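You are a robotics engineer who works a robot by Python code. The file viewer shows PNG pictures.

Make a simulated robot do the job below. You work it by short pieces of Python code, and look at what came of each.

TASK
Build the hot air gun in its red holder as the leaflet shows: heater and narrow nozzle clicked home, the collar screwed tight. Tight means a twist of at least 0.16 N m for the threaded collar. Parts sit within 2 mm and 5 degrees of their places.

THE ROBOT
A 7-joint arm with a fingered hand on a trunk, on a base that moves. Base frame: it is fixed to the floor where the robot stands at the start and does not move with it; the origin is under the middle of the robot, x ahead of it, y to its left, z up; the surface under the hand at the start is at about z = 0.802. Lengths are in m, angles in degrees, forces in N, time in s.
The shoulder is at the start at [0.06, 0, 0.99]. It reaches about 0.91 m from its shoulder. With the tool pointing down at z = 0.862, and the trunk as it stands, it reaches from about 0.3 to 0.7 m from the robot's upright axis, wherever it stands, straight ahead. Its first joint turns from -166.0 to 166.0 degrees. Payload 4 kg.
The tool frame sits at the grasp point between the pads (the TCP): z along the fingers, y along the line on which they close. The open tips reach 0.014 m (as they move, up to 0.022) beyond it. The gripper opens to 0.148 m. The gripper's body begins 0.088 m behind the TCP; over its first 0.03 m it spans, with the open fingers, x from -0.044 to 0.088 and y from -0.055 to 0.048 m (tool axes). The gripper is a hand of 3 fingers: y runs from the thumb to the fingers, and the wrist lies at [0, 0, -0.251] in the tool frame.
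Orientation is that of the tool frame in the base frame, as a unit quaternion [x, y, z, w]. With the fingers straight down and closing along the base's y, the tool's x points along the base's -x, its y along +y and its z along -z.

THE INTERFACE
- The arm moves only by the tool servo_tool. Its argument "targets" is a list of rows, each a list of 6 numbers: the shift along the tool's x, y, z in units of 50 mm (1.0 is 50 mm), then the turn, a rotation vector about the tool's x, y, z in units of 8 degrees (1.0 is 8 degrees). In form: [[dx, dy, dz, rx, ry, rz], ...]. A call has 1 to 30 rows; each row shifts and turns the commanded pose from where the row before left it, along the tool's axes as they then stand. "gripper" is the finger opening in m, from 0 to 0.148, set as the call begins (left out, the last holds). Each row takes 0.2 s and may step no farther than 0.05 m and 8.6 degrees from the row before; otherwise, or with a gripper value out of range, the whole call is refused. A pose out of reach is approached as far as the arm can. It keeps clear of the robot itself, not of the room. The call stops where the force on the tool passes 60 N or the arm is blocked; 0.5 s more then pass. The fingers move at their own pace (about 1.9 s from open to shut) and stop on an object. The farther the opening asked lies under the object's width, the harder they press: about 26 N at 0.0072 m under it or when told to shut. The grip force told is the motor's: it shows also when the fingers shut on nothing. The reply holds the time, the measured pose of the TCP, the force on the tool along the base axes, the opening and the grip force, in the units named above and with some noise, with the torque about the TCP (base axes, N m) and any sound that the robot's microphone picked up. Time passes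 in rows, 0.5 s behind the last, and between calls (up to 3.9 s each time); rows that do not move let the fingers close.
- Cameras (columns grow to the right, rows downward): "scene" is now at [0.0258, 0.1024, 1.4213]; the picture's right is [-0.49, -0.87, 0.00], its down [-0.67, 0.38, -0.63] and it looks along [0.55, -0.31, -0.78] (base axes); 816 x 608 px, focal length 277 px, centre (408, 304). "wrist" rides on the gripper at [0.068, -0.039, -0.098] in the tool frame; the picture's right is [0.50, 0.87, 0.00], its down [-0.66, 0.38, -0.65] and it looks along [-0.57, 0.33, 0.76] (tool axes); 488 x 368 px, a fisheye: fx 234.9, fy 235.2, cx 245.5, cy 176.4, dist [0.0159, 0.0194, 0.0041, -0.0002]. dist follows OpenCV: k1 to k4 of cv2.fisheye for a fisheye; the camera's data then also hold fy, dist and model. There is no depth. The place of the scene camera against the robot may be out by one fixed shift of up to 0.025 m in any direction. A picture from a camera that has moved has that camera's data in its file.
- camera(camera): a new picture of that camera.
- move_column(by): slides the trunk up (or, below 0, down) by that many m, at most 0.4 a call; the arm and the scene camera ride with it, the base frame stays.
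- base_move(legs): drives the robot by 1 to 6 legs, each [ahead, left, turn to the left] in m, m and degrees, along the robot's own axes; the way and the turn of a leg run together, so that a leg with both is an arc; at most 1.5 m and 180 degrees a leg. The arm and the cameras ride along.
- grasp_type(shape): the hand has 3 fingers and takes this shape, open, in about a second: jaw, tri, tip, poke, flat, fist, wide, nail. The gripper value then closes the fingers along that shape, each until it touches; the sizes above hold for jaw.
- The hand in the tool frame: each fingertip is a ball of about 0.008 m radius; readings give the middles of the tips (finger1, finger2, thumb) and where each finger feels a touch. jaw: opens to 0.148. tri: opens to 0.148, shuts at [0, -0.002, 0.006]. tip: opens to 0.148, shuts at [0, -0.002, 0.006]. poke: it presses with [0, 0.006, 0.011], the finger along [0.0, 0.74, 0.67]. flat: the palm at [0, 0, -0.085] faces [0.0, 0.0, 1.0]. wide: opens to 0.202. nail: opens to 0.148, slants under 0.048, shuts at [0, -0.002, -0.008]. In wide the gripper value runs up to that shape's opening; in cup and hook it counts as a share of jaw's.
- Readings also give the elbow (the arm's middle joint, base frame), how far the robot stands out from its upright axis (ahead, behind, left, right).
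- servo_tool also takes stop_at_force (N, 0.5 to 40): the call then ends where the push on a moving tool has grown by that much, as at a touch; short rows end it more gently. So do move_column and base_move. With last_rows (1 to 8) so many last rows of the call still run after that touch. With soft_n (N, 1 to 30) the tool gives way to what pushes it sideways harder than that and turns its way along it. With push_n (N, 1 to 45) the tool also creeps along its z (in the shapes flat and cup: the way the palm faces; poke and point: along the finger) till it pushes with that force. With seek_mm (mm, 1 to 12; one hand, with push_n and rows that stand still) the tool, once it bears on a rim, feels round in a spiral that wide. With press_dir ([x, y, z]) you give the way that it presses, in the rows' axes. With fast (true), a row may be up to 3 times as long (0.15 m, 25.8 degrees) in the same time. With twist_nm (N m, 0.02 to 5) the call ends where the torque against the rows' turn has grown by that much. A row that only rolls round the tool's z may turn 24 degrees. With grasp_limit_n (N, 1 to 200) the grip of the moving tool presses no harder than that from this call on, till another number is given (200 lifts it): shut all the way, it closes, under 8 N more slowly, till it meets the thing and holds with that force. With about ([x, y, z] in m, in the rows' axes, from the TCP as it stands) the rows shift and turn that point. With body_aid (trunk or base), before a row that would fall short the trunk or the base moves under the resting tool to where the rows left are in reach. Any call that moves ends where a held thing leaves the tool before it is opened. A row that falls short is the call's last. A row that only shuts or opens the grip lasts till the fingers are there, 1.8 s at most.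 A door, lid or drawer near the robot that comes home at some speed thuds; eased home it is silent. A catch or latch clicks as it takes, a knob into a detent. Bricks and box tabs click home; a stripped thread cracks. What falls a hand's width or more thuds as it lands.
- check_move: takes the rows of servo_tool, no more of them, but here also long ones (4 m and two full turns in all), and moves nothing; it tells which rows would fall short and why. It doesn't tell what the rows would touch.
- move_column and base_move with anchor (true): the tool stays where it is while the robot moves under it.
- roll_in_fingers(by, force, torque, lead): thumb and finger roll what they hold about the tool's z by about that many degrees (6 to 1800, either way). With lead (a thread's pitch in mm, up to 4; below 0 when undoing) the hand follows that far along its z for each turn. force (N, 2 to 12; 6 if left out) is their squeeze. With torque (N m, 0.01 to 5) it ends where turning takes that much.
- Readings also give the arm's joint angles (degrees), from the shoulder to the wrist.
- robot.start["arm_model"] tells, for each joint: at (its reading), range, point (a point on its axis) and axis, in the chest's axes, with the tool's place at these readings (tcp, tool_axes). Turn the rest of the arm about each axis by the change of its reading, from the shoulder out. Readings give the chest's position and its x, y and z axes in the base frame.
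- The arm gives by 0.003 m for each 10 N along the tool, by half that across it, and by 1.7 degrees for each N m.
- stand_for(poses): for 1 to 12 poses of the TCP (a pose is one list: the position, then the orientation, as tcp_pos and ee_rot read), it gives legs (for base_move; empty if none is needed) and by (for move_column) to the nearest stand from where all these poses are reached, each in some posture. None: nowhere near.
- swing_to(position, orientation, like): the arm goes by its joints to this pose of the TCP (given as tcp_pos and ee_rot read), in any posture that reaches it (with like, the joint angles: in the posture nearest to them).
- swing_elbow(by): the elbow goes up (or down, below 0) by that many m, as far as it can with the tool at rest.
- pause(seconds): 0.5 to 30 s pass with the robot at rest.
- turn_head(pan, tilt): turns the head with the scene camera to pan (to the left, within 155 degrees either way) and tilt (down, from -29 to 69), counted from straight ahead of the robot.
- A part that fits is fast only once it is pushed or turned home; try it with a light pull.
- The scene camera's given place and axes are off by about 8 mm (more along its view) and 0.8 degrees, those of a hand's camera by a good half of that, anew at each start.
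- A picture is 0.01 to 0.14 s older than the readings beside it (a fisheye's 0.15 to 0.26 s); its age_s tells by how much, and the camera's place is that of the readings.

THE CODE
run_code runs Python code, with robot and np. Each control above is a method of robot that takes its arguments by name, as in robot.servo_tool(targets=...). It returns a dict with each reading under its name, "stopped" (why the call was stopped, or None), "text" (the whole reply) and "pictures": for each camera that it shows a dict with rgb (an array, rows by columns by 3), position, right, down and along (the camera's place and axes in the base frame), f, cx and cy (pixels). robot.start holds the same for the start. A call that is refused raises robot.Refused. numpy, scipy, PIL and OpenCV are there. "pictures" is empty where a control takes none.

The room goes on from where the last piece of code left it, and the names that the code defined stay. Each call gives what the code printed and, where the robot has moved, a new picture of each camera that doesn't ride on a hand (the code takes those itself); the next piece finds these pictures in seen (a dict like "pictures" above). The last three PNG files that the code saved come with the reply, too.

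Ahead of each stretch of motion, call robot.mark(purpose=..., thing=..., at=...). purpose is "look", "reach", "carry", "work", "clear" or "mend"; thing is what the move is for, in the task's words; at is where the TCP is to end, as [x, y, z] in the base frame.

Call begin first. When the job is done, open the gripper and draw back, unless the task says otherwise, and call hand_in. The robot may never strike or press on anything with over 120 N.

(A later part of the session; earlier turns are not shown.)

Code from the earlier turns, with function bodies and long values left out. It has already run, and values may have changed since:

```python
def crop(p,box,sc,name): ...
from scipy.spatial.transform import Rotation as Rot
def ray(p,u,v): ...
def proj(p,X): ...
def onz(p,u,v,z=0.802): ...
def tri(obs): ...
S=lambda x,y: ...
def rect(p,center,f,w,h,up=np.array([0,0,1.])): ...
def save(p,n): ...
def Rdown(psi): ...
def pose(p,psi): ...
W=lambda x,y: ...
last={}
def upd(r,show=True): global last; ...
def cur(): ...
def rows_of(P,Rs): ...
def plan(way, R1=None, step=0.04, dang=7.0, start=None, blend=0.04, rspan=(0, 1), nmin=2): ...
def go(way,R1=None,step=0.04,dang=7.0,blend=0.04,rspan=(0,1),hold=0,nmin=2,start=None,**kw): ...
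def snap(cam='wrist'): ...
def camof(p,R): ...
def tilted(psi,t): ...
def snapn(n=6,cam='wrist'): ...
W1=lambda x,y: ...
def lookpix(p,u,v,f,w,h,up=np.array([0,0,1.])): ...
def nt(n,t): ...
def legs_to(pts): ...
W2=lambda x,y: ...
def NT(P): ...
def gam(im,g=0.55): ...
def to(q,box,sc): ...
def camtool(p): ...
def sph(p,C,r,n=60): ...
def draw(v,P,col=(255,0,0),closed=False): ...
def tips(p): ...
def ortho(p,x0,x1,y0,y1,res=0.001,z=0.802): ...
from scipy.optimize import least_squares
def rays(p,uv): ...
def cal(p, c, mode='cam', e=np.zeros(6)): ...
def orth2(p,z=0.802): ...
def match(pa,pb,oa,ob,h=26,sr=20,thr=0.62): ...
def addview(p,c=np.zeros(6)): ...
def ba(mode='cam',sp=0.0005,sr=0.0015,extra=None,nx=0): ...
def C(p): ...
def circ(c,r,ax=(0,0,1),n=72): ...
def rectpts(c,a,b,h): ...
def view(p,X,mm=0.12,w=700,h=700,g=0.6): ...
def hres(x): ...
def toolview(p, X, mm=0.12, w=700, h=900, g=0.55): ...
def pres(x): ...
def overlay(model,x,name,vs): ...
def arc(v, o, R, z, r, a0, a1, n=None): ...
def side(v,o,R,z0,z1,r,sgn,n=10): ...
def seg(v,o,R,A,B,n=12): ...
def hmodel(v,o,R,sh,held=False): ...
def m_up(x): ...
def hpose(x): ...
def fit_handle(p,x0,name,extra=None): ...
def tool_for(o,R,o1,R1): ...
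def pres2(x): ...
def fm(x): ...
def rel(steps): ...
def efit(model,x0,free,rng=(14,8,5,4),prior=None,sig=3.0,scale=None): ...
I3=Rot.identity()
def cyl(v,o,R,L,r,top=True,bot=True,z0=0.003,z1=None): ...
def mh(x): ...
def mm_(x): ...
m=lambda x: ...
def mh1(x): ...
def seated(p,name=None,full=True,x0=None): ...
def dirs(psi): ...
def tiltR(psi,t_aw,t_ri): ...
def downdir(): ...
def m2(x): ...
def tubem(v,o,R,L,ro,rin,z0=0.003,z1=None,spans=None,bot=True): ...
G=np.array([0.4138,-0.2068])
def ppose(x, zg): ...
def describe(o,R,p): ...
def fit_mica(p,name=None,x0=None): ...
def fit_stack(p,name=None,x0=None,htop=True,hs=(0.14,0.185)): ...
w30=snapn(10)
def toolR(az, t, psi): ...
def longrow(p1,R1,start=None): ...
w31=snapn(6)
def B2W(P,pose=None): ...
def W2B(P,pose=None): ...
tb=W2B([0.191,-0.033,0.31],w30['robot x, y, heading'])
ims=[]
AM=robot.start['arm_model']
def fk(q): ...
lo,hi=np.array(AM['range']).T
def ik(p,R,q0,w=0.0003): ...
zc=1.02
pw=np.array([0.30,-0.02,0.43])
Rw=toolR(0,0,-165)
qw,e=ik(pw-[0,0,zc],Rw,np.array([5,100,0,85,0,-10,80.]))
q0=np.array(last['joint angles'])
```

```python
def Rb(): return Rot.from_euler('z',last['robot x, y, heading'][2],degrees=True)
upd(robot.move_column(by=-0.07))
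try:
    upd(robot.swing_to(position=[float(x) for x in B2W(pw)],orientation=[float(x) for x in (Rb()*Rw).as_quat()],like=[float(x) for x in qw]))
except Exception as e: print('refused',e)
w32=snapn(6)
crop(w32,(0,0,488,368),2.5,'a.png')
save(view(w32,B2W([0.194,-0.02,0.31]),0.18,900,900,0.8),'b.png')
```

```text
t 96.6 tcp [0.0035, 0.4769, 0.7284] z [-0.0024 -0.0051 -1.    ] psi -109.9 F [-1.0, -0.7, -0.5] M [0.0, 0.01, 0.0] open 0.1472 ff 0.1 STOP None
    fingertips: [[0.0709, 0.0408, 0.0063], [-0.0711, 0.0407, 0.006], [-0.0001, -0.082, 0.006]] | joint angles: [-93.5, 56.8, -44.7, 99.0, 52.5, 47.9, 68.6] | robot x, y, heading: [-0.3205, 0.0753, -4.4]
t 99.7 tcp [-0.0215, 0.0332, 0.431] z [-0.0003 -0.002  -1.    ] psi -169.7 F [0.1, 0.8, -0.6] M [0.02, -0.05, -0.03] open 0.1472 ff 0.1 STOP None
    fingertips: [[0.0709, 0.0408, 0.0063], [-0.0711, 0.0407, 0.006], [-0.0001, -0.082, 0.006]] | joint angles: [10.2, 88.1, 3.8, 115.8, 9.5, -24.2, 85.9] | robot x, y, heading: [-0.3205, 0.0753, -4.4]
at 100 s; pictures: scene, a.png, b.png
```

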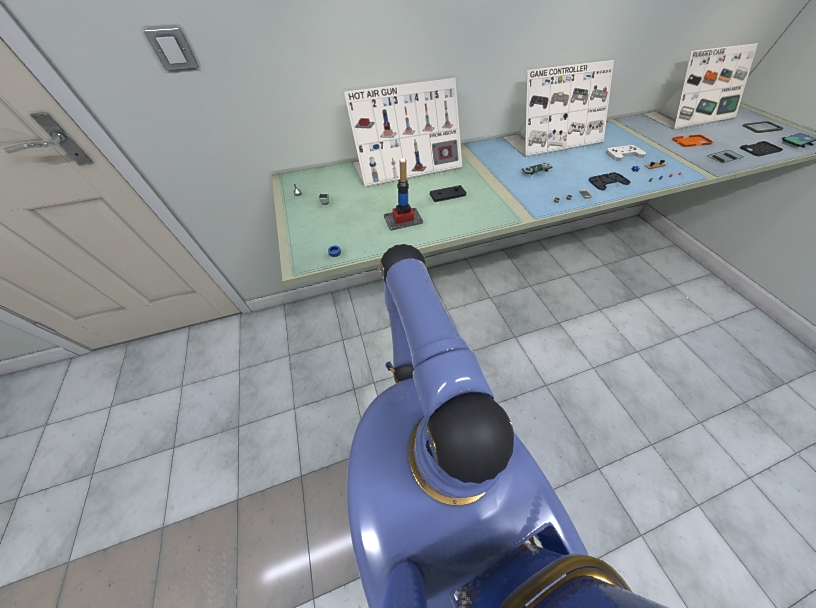

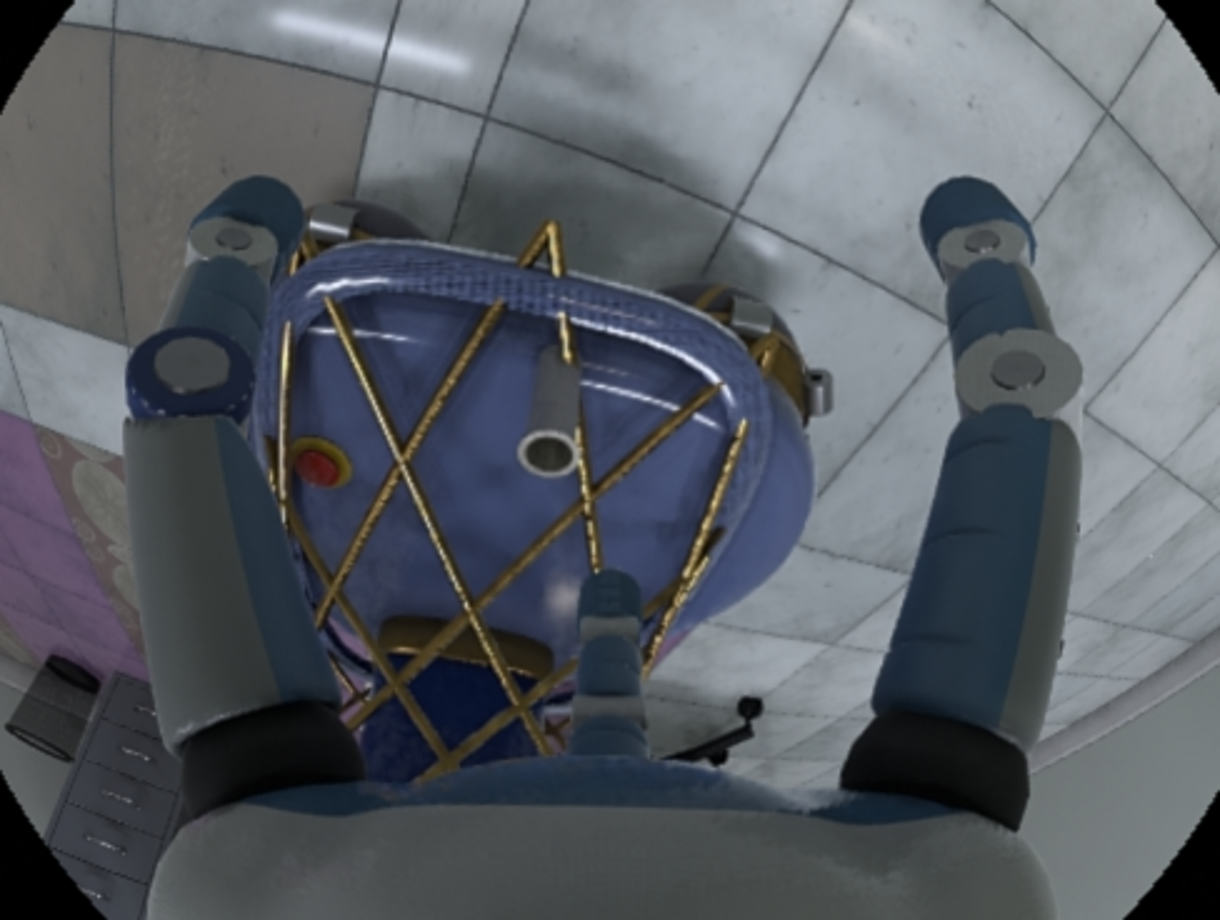

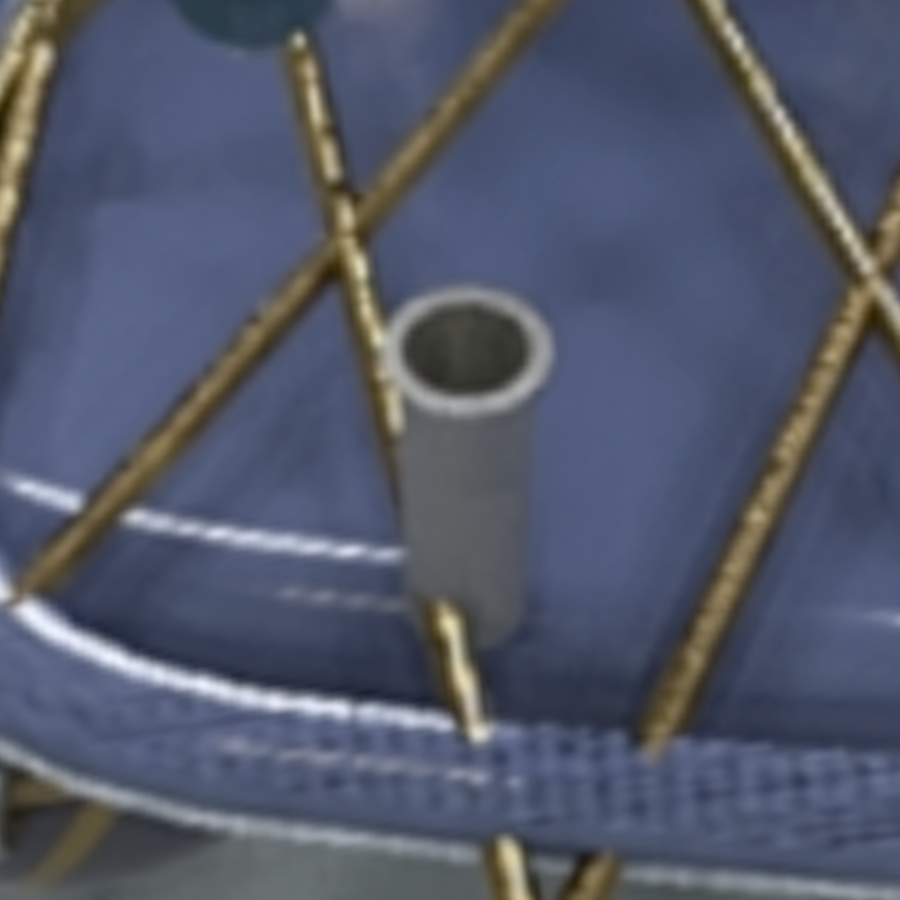

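```python
v31=rect(C(w31),B2W(tb,w31['robot x, y, heading']),3000,700,800)
v32=view(w32,B2W([0.194,-0.02,0.31]),0.18,900,900,0.8)
Xt,e=tri([(v31,358,338),(v32,468,350)]);print(Xt,e,W2B(Xt))
u32=view(w32,Xt-[0,0,0.03],0.13,600,800,0.8)
def inv_m(v,x,spans=((0.02,0.068),),ends=True):
    R=Rot.from_rotvec([x[3],x[4],0],degrees=True);o=np.array(x[:3])-R.apply([0,0,x[8]])
    m=[arc(v,o,R,x[8],x[5],100,260),arc(v,o,R,x[8],x[6],-180,172),arc(v,o,R,x[8]-0.002,x[5],-80,80)]
    for a,b in spans: m+=[side(v,o,R,a,b,x[7],1),side(v,o,R,a,b,x[7],-1)]
    return m
xi=efit(lambda x:inv_m(u32,x),[*Xt,0,0,0.014,0.0107,0.0118,0.076],[0,1,3,4,5,6,7],rng=(12,8,5),scale=[.001]*3+[1,1]+[.001]*4,prior=lambda x:[x[3]/2,x[4]/2]);print(xi,efit.rms,efit.sd)
overlay(lambda x:inv_m(u32,x)+[arc(u32,np.array(x[:3])-[0,0,0.076],I3,0,0.0118,-90,90)],xi,'a.png',[u32])
```

```text
[-0.1299  0.0432  0.336 ] [0.0006, 0.0006] [ 0.1926 -0.0174  0.336 ]
[-0.1297  0.043   0.336   0.5828 -0.0437  0.014   0.0107  0.0125  0.076 ] 1.7108581804057676 [0.0001 0.0001 0.4585 0.9975 0.0002 0.0001 0.0003]
at 100 s; pictures: a.png
```

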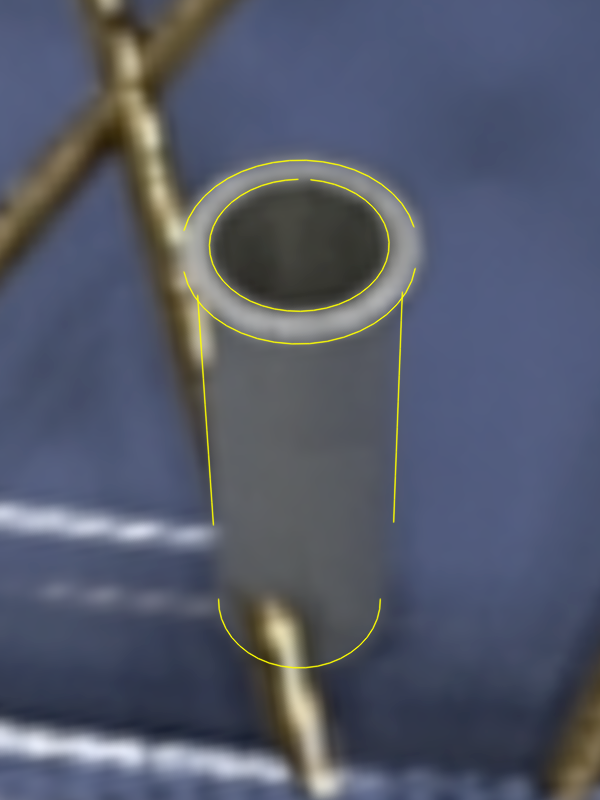

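```python
TD=np.array([-0.1297,0.043]);R1=Rdown(-169.5)
rows=plan([[TD[0]+0.02,TD[1],0.40],[*TD,0.372]],R1,step=0.015,blend=0.03)
p0=cur()
rows2=plan([[*TD,0.324]],R1,step=0.012,start=(np.array([*TD,0.372]),R1))
t=robot.check_move(targets=rows+rows2)['text'];print(t)
if t.startswith('every'):
    upd(robot.servo_tool(targets=rows+[[0]*6]*2,gripper=0.05))
    w33=snapn(4);crop(w33,(0,0,488,368),2,'b.png')
    u33=view(w33,[*TD,0.31],0.1,700,900,0.8)
    xi3=efit(lambda x:inv_m(u33,x),xi,[0,1,2,3,4,7],rng=(25,15,8,5),scale=[.001]*3+[1,1]+[.001]*4,prior=lambda x:[x[3]/1,x[4]/1,(x[2]-0.336)/0.0015]);print(xi3,efit.rms,efit.sd,xi3[:3]-cur()[0])
    overlay(lambda x:inv_m(u33,x),xi3,'a.png',[u33])
```

```text
every row is in reach
fingertips at the last pose, as now bent (base frame): [[-0.078, -0.02, 0.317], [-0.212, 0.026, 0.317], [-0.104, 0.119, 0.317]]
t 102.4 tcp [-0.1287, 0.0408, 0.3707] z [ 0.002  -0.0003 -1.    ] psi -169.1 F [-0.1, -0.3, 0.2] M [0.02, 0.04, -0.01] open 0.0491 ff 0.1 STOP None
    mean force: [0.28, -0.07, -0.25] | fingertips: [[0.0282, 0.0163, 0.0051], [-0.0282, 0.0159, 0.0055], [0.0003, -0.0334, 0.0062]] | joint angles: [15.8, 105.3, 2.5, 115.0, 3.8, -40.5, 84.9] | joints allow a turn about the tool's z of: [160.0, -150.0] | robot x, y, heading: [-0.3205, 0.0753, -4.4]
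[-0.1281  0.0417  0.337  -0.1134 -0.1122  0.014   0.0107  0.012   0.076 ] 1.60322259667224 [0.0004 0.0001 0.0006 0.4097 0.73   0.0002] [ 0.0006  0.0009 -0.0337]
at 102 s; pictures: scene, b.png, a.png
```

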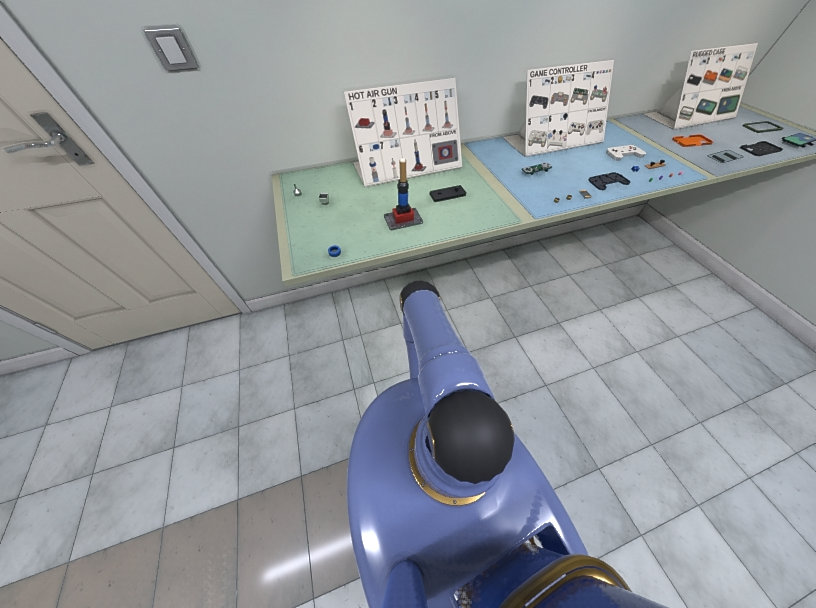

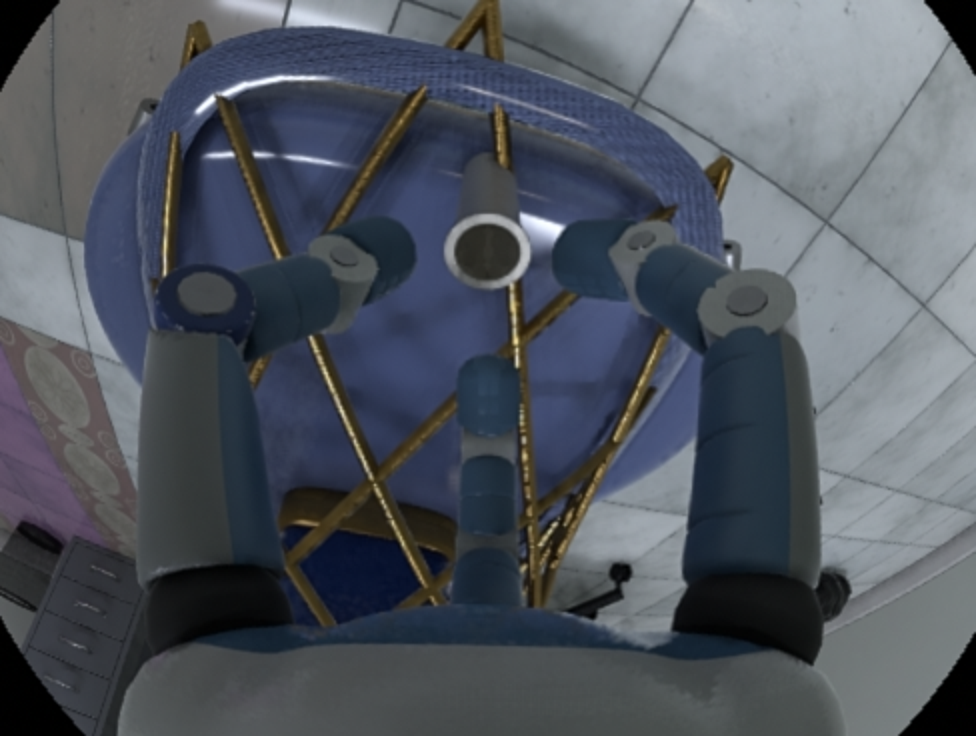

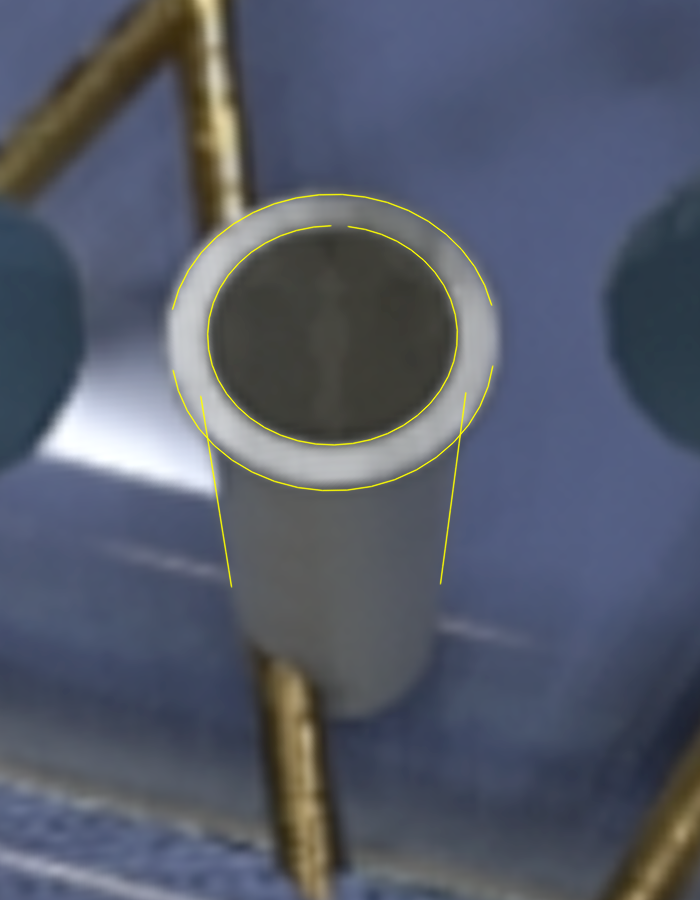

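```python
d=np.array([0.0004,0.0006,-0.047])
upd(robot.servo_tool(targets=rel([d/10]*10),stop_at_force=3,gripper=0.044))
w34=snapn(3)
if not last['stopped']:
    upd(robot.servo_tool(targets=[[0]*6]*2,gripper=0.0,grasp_limit_n=7))
w35=snapn(3)
ts=[toolview(p,[0,0,0.025],0.1,600,900,0.8) for p in (w34,w35)]
save(np.hstack([t['rgb'] for t in ts]),'a.png')
```

```text
t 104.8 tcp [-0.1297, 0.0417, 0.3248] z [ 0.002  -0.0003 -1.    ] psi -169.1 F [0.5, -0.9, 0.2] M [0.0, 0.02, -0.01] open 0.0442 ff 0.0 STOP None
    fingertips: [[0.0261, 0.0148, 0.0054], [-0.0264, 0.0149, 0.0053], [0.0, -0.0299, 0.0066]] | joint angles: [15.2, 112.7, 2.4, 104.0, 3.8, -36.8, 85.1] | joints allow a turn about the tool's z of: [140.0, -330.0] | robot x, y, heading: [-0.3205, 0.0753, -4.4]
t 106.5 tcp [-0.1297, 0.0417, 0.3248] z [ 0.002  -0.0003 -1.    ] psi -169.1 F [-0.2, 0.0, 0.5] M [0.03, -0.03, 0.01] open 0.0206 ff 4.8 STOP None
    mean force: [0.38, 0.01, 0.22] | fingertips: [[0.0148, 0.0085, 0.0053], [-0.0177, 0.01, 0.0054], [0.0003, -0.0166, 0.0055]] | touch: [[0.0111, 0.0063, 0.0045], [-0.0103, 0.0066, 0.0056], [0.0002, -0.0103, 0.0055]] | joint angles: [15.2, 112.7, 2.4, 104.0, 3.8, -36.8, 85.1] | joints allow a turn about the tool's z of: [140.0, -330.0] | robot x, y, heading: [-0.3205, 0.0753, -4.4]
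at 107 s; pictures: scene, a.png
```

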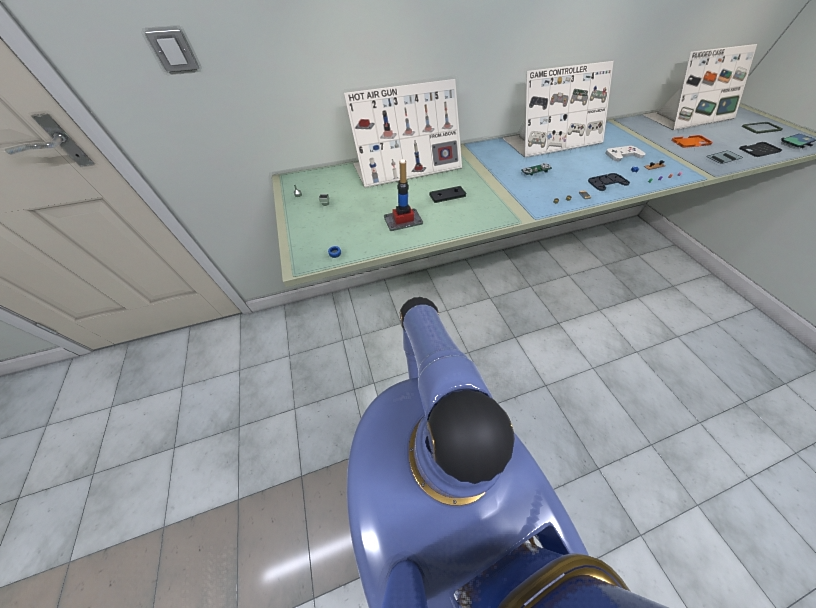

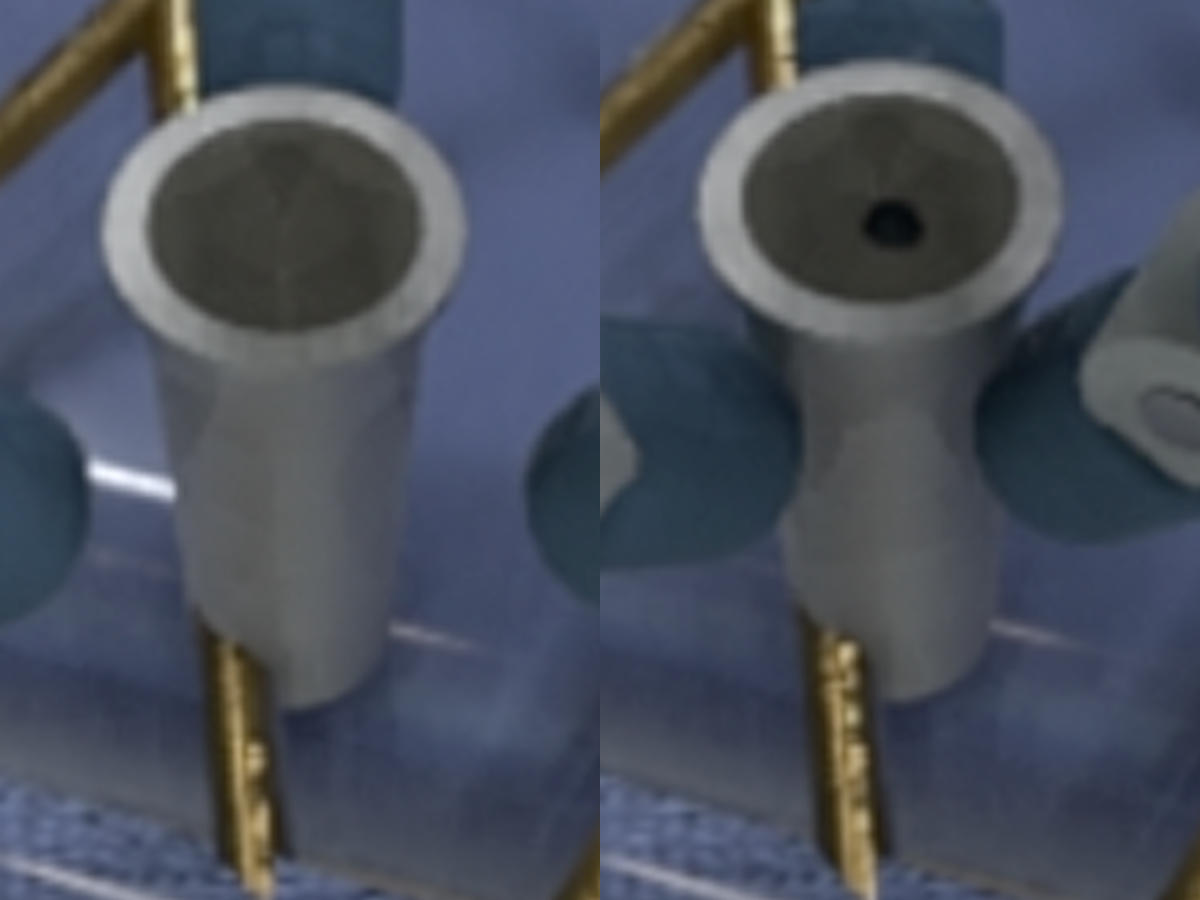

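```python
def pitched(psi,phi,t):  # vertical pose psi, then the tool swung by t toward heading phi
    return Rot.from_rotvec(np.cross([0,0,-1.],[np.cos(np.radians(phi)),np.sin(np.radians(phi)),0])*t,degrees=True)*Rdown(psi)
def ikw(p,R,stand,zc,q0):
    Rz=Rot.from_euler('z',-stand[2],degrees=True)
    q,e=ik(W2B(p,stand)-[0,0,zc],Rz*R,np.array(q0,float));pts=fk(q)[2]
    return q,e,B2W(pts[3]+[0,0,zc],stand),B2W(pts[5]+[0,0,zc],stand)
for stand,zc in [((-0.13,0.05,-8),1.09),((-0.17,0.05,-8),1.09),((-0.17,0.05,-8),1.02)]:
    print(stand,zc)
    for n,p,R,q0 in [('lay',[*nt(0.485,0.05),0.84],pitched(-132,-12,67),[0,40,0,130,0,-50,70]),('lay up',[*nt(0.46,0.05),0.92],pitched(-132,-12,67),[0,40,0,130,0,-50,70]),
        ('regrip',[*nt(0.51,0.05),0.82],Rdown(-162),[0,60,0,70,0,60,100]),
        ('fit -12',[*G,1.06],pitched(-162,-12,90),[20,20,0,130,0,-50,100]),('fit -30',[*G,1.06],pitched(-180,-30,90),[20,20,0,130,0,-50,100]),('fit -30 low',[*G,0.995],pitched(-180,-30,90),[20,20,0,130,0,-50,100]),
        ('fit -45',[*G,1.06],pitched(-195,-45,90),[20,20,0,130,-30,-50,100])]:
        q,e,el,wr=ikw(np.array(p),R,stand,zc,q0);print('  ',n,q.round(0),round(e,3),el.round(2),wr.round(2))
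```

```text
(-0.13, 0.05, -8) 1.09
   lay [ -3.  54.  -3. 126.   4. -66.  63.] 0.0 [0.22 0.02 1.26] [ 0.26 -0.    0.94]
   lay up [ -4.  38.  -3. 136.   4. -60.  62.] 0.0 [0.16 0.02 1.33] [0.23 0.   1.02]
   regrip [ 2. 59.  1. 68. -1. 53. 93.] 0.0 [ 0.23 -0.01  1.23] [ 0.51 -0.06  1.07]
   fit -12 [ 28.  29.  -4. 137. -28. -79.  98.] 0.0 [ 0.09 -0.08  1.37] [ 0.17 -0.15  1.06]
   fit -30 [ 15.  28.  -1. 140.   5. -78.  90.] 0.0 [ 0.11 -0.04  1.37] [ 0.2  -0.08  1.06]
   fit -30 low [ 15.  42.  -2. 137.   6. -89.  91.] 0.0 [ 0.16 -0.06  1.32] [ 0.2  -0.08  1.  ]
   fit -45 [  7.  30.   2. 136.  33. -78.  81.] 0.0 [ 0.12 -0.01  1.36] [ 0.24 -0.03  1.06]
(-0.17, 0.05, -8) 1.09
   lay [ -4.  55.  -3. 118.   5. -60.  62.] 0.0 [0.18 0.02 1.25] [ 0.26 -0.    0.94]
   lay up [ -4.  40.  -4. 128.   5. -55.  61.] 0.0 [0.13 0.02 1.33] [0.23 0.   1.02]
   regrip [ 2. 67.  1. 51. -1. 62. 93.] 0.0 [ 0.21 -0.01  1.19] [ 0.51 -0.06  1.07]
   fit -12 [ 25.  32.  -2. 131. -24. -74.  98.] 0.0 [ 0.06 -0.07  1.36] [ 0.17 -0.15  1.06]
   fit -30 [ 13.  31.  -1. 133.   9. -74.  88.] 0.0 [ 0.08 -0.03  1.36] [ 0.2  -0.08  1.06]
   fit -30 low [ 13.  43.  -1. 130.   8. -83.  90.] 0.0 [ 0.13 -0.05  1.31] [ 0.2  -0.08  1.  ]
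   fit -45 [  6.  33.   3. 128.  35. -75.  78.] 0.0 [ 0.1  -0.01  1.35] [ 0.24 -0.03  1.06]
(-0.17, 0.05, -8) 1.02
   lay [ -4.  43.  -4. 123.   5. -52.  61.] 0.0 [0.14 0.02 1.24] [ 0.26 -0.    0.94]
   lay up [ -5.  28.  -4. 130.   6. -44.  59.] 0.0 [0.08 0.03 1.3 ] [0.23 0.   1.02]
   regrip [ 1. 61.  1. 50. -1. 69. 93.] 0.0 [ 0.2  -0.01  1.15] [ 0.51 -0.06  1.07]
   fit -12 [ 25.  20.  -2. 130. -26. -63. 103.] 0.0 [ 0.01 -0.04  1.32] [ 0.17 -0.15  1.06]
   fit -30 [ 14.  19.  -0. 132.   9. -62.  86.] 0.0 [ 0.02 -0.01  1.33] [ 0.2  -0.08  1.06]
   fit -30 low [ 13.  30.  -1. 133.   9. -73.  88.] 0.0 [ 0.08 -0.03  1.29] [ 0.2  -0.08  1.  ]
   fit -45 [  6.  22.   3. 128.  37. -65.  71.] 0.0 [0.04 0.01 1.32] [ 0.24 -0.03  1.06]
at 107 s; pictures: none, as the robot has not moved
```

```python
def sim(q1,zc=None,n=9,ext=0.065):
    zc=zc or last['chest position'][2];q0=np.array(last['joint angles'])
    for s_ in np.linspace(0,1,n):
        pp,RR,pts=fk(q0+(q1-q0)*s_);P=B2W(pp+[0,0,zc]);E=B2W(pp+RR.apply([0,0,ext])+[0,0,zc])
        print(round(s_,2),'tcp ntz',NT(P).round(3),'end',NT(E).round(3),'wrist',NT(B2W(pts[5]+[0,0,zc])).round(2),'elbow',NT(B2W(pts[3]+[0,0,zc])).round(2))
def swing(p,R,q): return upd(robot.swing_to(position=[float(x) for x in p],orientation=[float(x) for x in R.as_quat()],like=[float(x) for x in q]))
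p,R=cur()
robot.mark(purpose='mend',thing='steel tube back to the bench',at=[*nt(0.485,0.05),0.84])
go([p+[0.002,0,0.05],B2W([0.31,-0.02,0.44])],R,step=0.016,blend=0.035,grasp_limit_n=14)
w36=snapn(3);save(toolview(w36,[0,0,0.025],0.1,600,900,0.8),'a.png')
pu=B2W([0.42,-0.03,0.94]);Ru=Rdown(-132)
qu,e,el,wr=ikw(pu,Ru,last['robot x, y, heading'],last['chest position'][2],[5,10,0,110,0,60,60]);print(qu.round(0),e);sim(qu)
```

```text
t 110.5 tcp [-0.0136, 0.0306, 0.4382] z [ 0.002  -0.0003 -1.    ] psi -169.1 F [0.1, -0.4, -1.0] M [-0.01, -0.01, -0.02] open 0.0203 ff 9.3 STOP None
    fingertips: [[0.015, 0.0098, 0.0052], [-0.0171, 0.0086, 0.0052], [-0.0007, -0.0151, 0.0043]] | touch: [[0.009, 0.0069, 0.0051], [-0.0128, 0.0069, 0.005], [0.0, -0.01, 0.0056]] | joint angles: [10.6, 86.9, 4.2, 115.5, 11.0, -22.8, 83.7] | joints allow a turn about the tool's z of: [180.0, -240.0] | robot x, y, heading: [-0.3205, 0.0753, -4.4]
[  5.   7.  -0. 119.   0.  54.  63.] 3.897385786205098e-05
0.0 tcp ntz [-0.02   0.027  0.439] end [-0.02   0.027  0.374] wrist [-0.02  0.03  0.69] elbow [ 0.07 -0.    1.  ]
0.12 tcp ntz [0.032 0.031 0.487] end [0.032 0.033 0.422] wrist [0.03 0.03 0.74] elbow [0.07 0.   1.06]
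0.25 tcp ntz [0.074 0.035 0.543] end [0.074 0.038 0.478] wrist [0.07 0.02 0.79] elbow [0.05 0.01 1.12]
0.38 tcp ntz [0.106 0.038 0.606] end [0.106 0.041 0.541] wrist [0.1  0.03 0.86] elbow [0.03 0.01 1.17]
0.5 tcp ntz [0.126 0.04  0.672] end [0.126 0.043 0.607] wrist [0.13 0.03 0.92] elbow [0.   0.02 1.22]
0.62 tcp ntz [0.135 0.041 0.741] end [0.135 0.044 0.676] wrist [0.13 0.03 0.99] elbow [-0.04  0.02  1.27]
0.75 tcp ntz [0.131 0.04  0.809] end [0.132 0.042 0.744] wrist [0.13 0.03 1.06] elbow [-0.08  0.02  1.3 ]
0.88 tcp ntz [0.117 0.037 0.877] end [0.117 0.038 0.812] wrist [0.12 0.03 1.13] elbow [-0.14  0.02  1.33]
1.0 tcp ntz [0.091 0.033 0.94 ] end [0.091 0.033 0.875] wrist [0.09 0.03 1.19] elbow [-0.19  0.02  1.35]
at 110 s; pictures: scene, a.png
```

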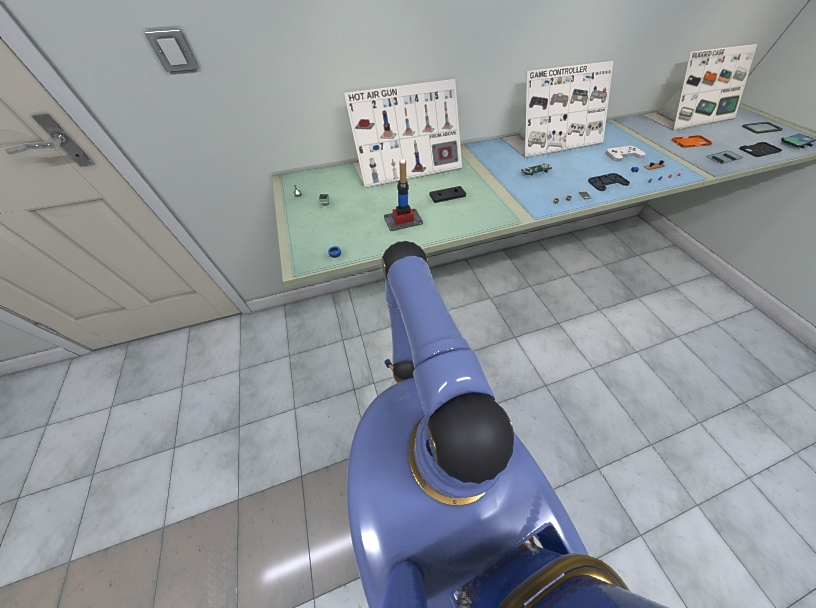

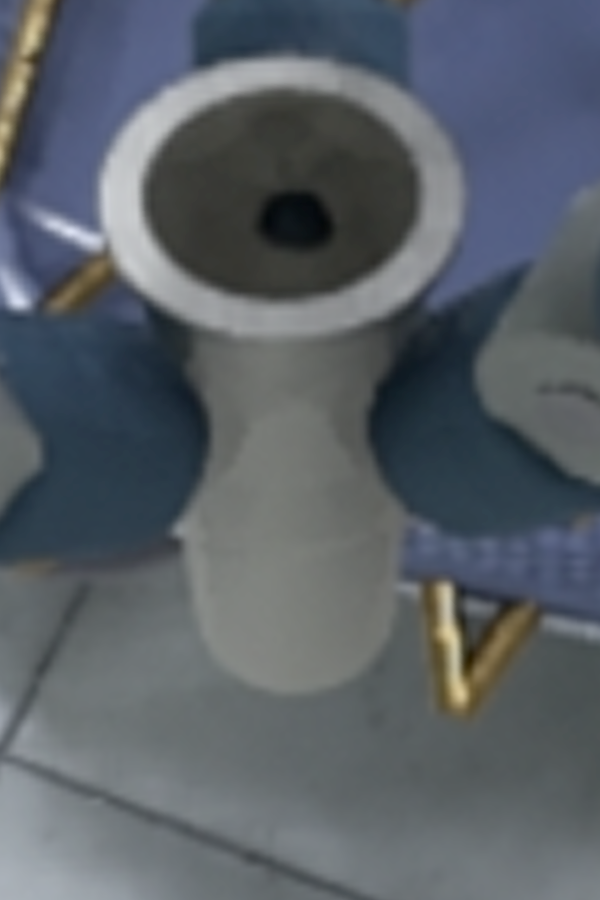

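```python
swing(pu,Ru,qu)
assert last['opening']>0.015 and not last['stopped']
upd(robot.base_move(legs=legs_to([(-0.16,0.05,-8)])))
w37=snapn(3);crop(w37,(0,0,488,368),2,'a.png')
pl=np.array([*nt(0.465,0.05),0.90]);Rl=pitched(-132,-12,67)
ql,e,el,wr=ikw(pl,Rl,last['robot x, y, heading'],last['chest position'][2],[-5,30,-4,130,6,-44,59]);print(ql.round(0),e);sim(ql)
```

```text
t 113.3 tcp [0.0953, 0.0133, 0.9404] z [ 0.0006 -0.0039 -1.    ] psi -131.9 F [-0.3, 0.9, -0.5] M [0.0, -0.02, -0.01] open 0.0199 ff 9.8 STOP None
    fingertips: [[0.0158, 0.0088, 0.0048], [-0.0156, 0.0083, 0.0058], [0.0004, -0.0154, 0.0061]] | touch: [[0.0111, 0.0057, 0.0053], [-0.0115, 0.0056, 0.0051], [-0.0001, -0.0103, 0.0062]] | joint angles: [5.1, 6.7, 0.4, 118.8, -0.2, 54.3, 62.6] | robot x, y, heading: [-0.3205, 0.0753, -4.4]
t 115.4 tcp [0.2501, -0.0387, 0.9392] z [ 0.0025 -0.0037 -1.    ] psi -135.5 F [-0.2, -0.2, 0.1] M [0.02, -0.05, 0.02] open 0.0194 ff 9.2 STOP None
    fingertips: [[0.0158, 0.0088, 0.0048], [-0.0156, 0.0083, 0.0058], [0.0004, -0.0154, 0.0061]] | touch: [[0.0111, 0.0056, 0.005], [-0.0111, 0.0066, 0.0049], [0.0, -0.0098, 0.0062]] | joint angles: [5.2, 6.9, 0.4, 118.7, -0.3, 54.4, 62.6] | robot x, y, heading: [-0.1629, 0.0514, -8.3]
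[ -5.  31.  -4. 130.   5. -48.  60.] 1.588258735616211e-05
0.0 tcp ntz [0.251 0.012 0.941] end [0.251 0.012 0.876] wrist [0.25 0.01 1.19] elbow [-0.03  0.02  1.35]
0.12 tcp ntz [0.291 0.019 0.918] end [0.301 0.019 0.854] wrist [0.25 0.02 1.17] elbow [-0.02  0.02  1.35]
0.25 tcp ntz [0.329 0.025 0.901] end [0.348 0.025 0.838] wrist [0.26 0.02 1.14] elbow [0.   0.02 1.34]
0.38 tcp ntz [0.364 0.031 0.888] end [0.392 0.031 0.83 ] wrist [0.26 0.03 1.12] elbow [0.02 0.02 1.33]
0.5 tcp ntz [0.395 0.036 0.881] end [0.43  0.036 0.827] wrist [0.26 0.03 1.09] elbow [0.03 0.03 1.33]
0.62 tcp ntz [0.42  0.04  0.879] end [0.464 0.041 0.831] wrist [0.25 0.04 1.07] elbow [0.05 0.03 1.32]
0.75 tcp ntz [0.441 0.044 0.882] end [0.491 0.044 0.841] wrist [0.25 0.04 1.04] elbow [0.06 0.04 1.31]
0.88 tcp ntz [0.456 0.047 0.889] end [0.512 0.047 0.855] wrist [0.24 0.05 1.02] elbow [0.08 0.04 1.3 ]
1.0 tcp ntz [0.465 0.05  0.9  ] end [0.525 0.05  0.875] wrist [0.23 0.05 1.  ] elbow [0.09 0.05 1.29]
at 115 s; pictures: scene, a.png
```

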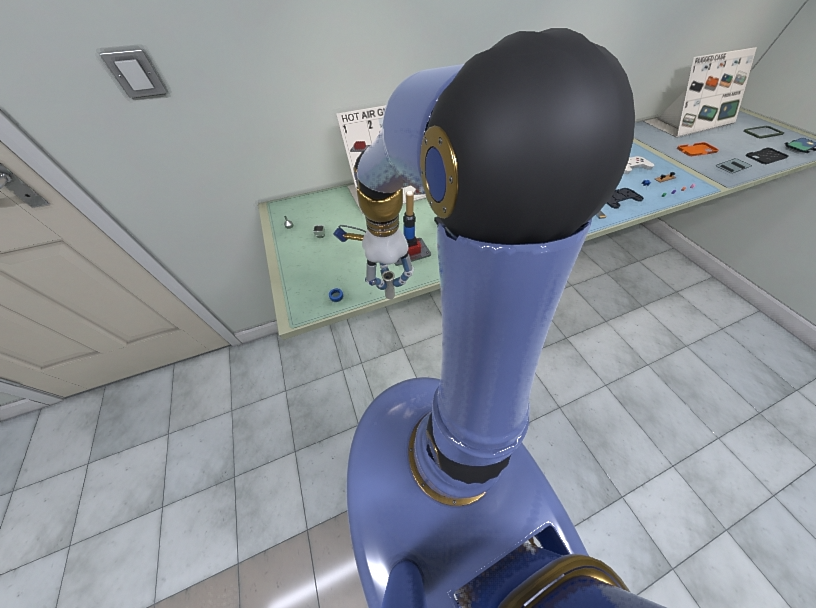

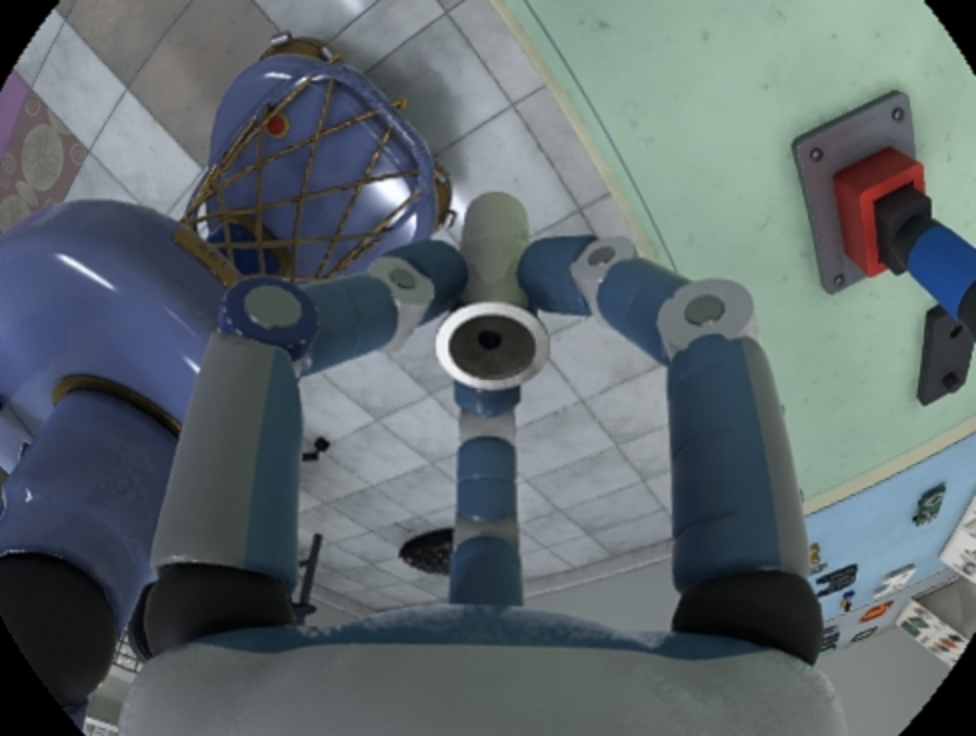

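```python
pl=np.array([*nt(0.47,0.05),0.925])
ql,e,el,wr=ikw(pl,Rl,last['robot x, y, heading'],last['chest position'][2],ql)
swing(pl,Rl,ql)
assert last['opening']>0.015 and not last['stopped']
go([[*nt(0.48,0.05),0.855]],Rl,step=0.018)
upd(robot.servo_tool(targets=rel([[0,0,-0.003]]*7),stop_at_force=2))
w38=snapn(3);s6=snapn(2,'scene');crop(w38,(0,0,488,368),2,'a.png');crop(s6,(290,170,470,320),6,'b.png')
```

```text
t 117.7 tcp [0.4692, -0.0491, 0.9249] z [ 0.9016 -0.1865 -0.3903] psi -114.4 F [0.2, -0.3, -1.0] M [-0.02, 0.03, -0.05] open 0.0199 ff 9.8 STOP None
    fingertips: [[0.0158, 0.0088, 0.0048], [-0.0156, 0.0083, 0.0058], [0.0004, -0.0154, 0.0061]] | touch: [[0.011, 0.0061, 0.0051], [-0.0102, 0.0059, 0.0055], [0.0001, -0.0087, 0.0046]] | joint angles: [-3.8, 26.7, -3.4, 129.5, 4.8, -43.0, 59.6] | robot x, y, heading: [-0.1632, 0.0515, -8.3]
t 119.5 tcp [0.4802, -0.0522, 0.855] z [ 0.8988 -0.1965 -0.3919] psi -115.1 F [0.5, -0.2, -0.2] M [0.0, 0.03, 0.0] open 0.0188 ff 10.1 STOP None
    fingertips: [[0.0158, 0.0088, 0.0048], [-0.0156, 0.0083, 0.0058], [0.0004, -0.0154, 0.0061]] | touch: [[0.0114, 0.0052, 0.0046], [-0.0106, 0.0071, 0.005], [-0.0006, -0.0099, 0.0058]] | joint angles: [-4.5, 39.3, -4.0, 125.9, 4.9, -51.9, 61.4] | joints allow a turn about the tool's z of: [230.0, -300.0] | robot x, y, heading: [-0.1632, 0.0515, -8.3]
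t 121.2 tcp [0.4807, -0.0503, 0.8327] z [ 0.8989 -0.1955 -0.392 ] psi -115.0 F [-1.1, 0.1, 0.7] M [-0.02, -0.04, 0.04] open 0.0194 ff 9.7 STOP None
    fingertips: [[0.0158, 0.0088, 0.0048], [-0.0156, 0.0083, 0.0058], [0.0004, -0.0154, 0.0061]] | touch: [[0.0113, 0.0057, 0.0049], [-0.0114, 0.0063, 0.0056], [0.0008, -0.0102, 0.0063]] | joint angles: [-4.3, 42.9, -3.7, 125.1, 5.0, -54.8, 61.6] | joints allow a turn about the tool's z of: [220.0, -290.0] | robot x, y, heading: [-0.1632, 0.0515, -8.3]
at 121 s; pictures: scene, a.png, b.png
```

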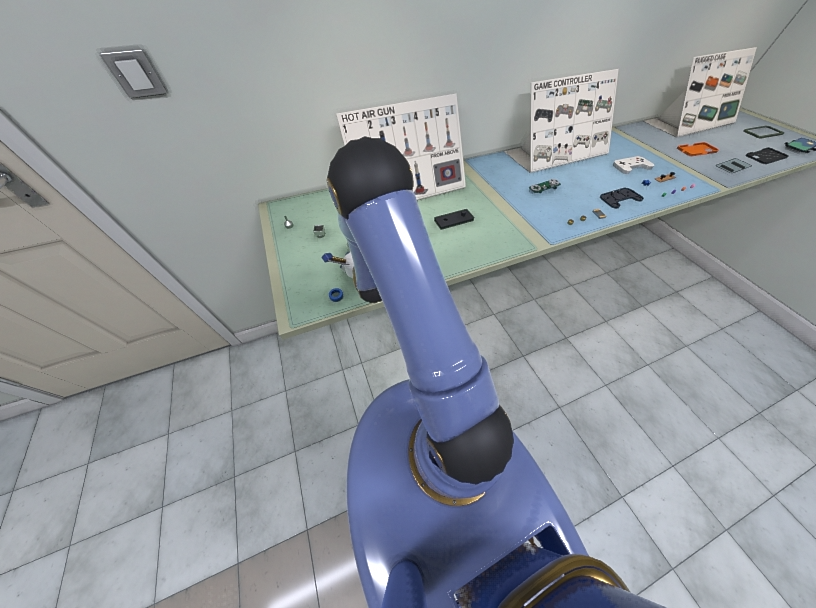

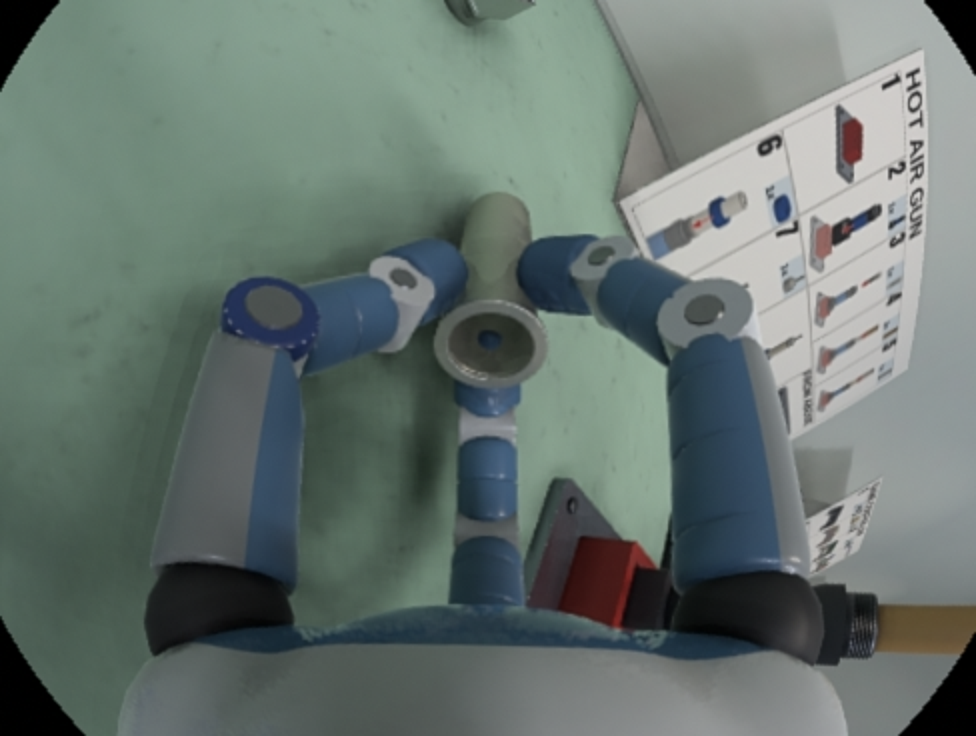

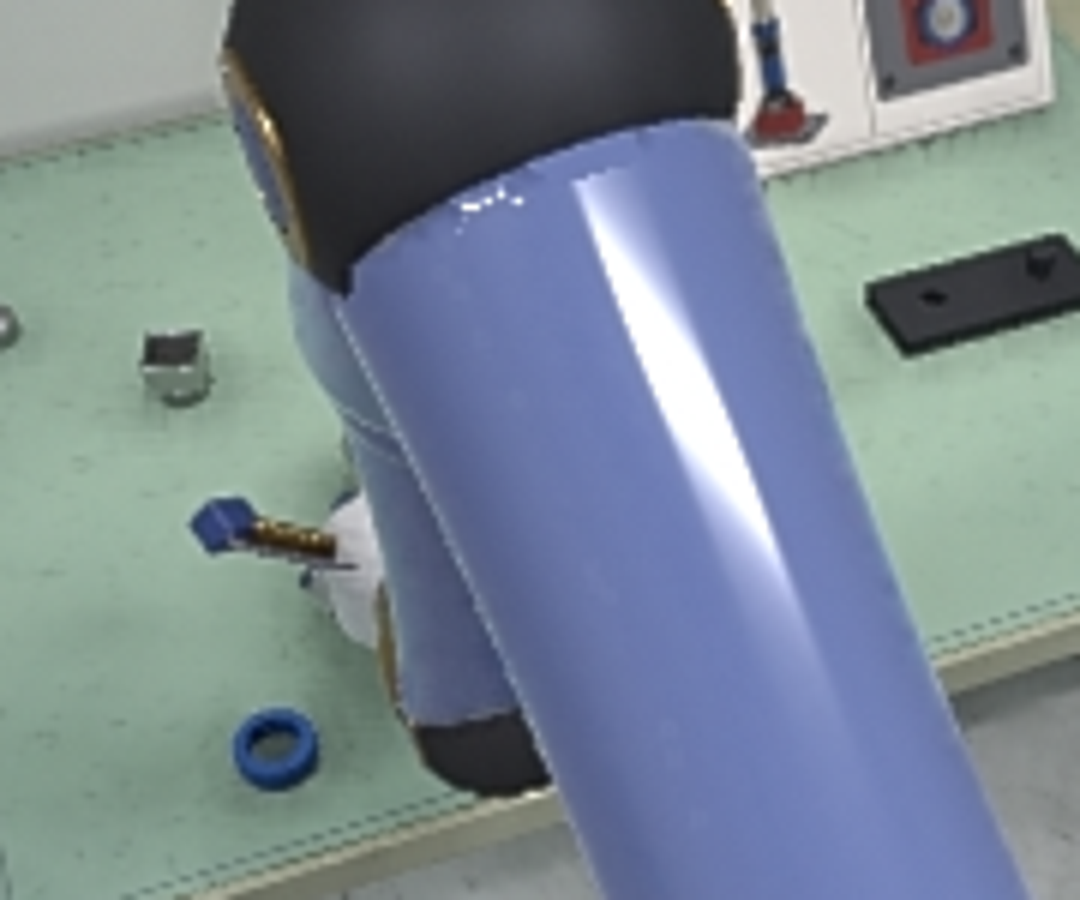

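```python
upd(robot.servo_tool(targets=[[0]*6]*5,gripper=0.046))
w39=snapn(1);crop(w39,(0,0,488,368),2,'a.png')
```

```text
t 123.3 tcp [0.4808, -0.0504, 0.8325] z [ 0.8988 -0.1965 -0.3919] psi -115.1 F [-0.3, -0.8, 0.0] M [-0.02, -0.02, -0.02] open 0.0463 ff 0.0 STOP None
    mean force: [-0.26, -0.15, 0.16] | fingertips: [[0.0276, 0.0153, 0.0062], [-0.0275, 0.0161, 0.0054], [0.0, -0.0316, 0.006]] | joint angles: [-4.3, 42.9, -3.7, 125.1, 5.0, -54.7, 61.6] | joints allow a turn about the tool's z of: [220.0, -290.0] | robot x, y, heading: [-0.1632, 0.0515, -8.3]
at 123 s; pictures: scene, a.png
```

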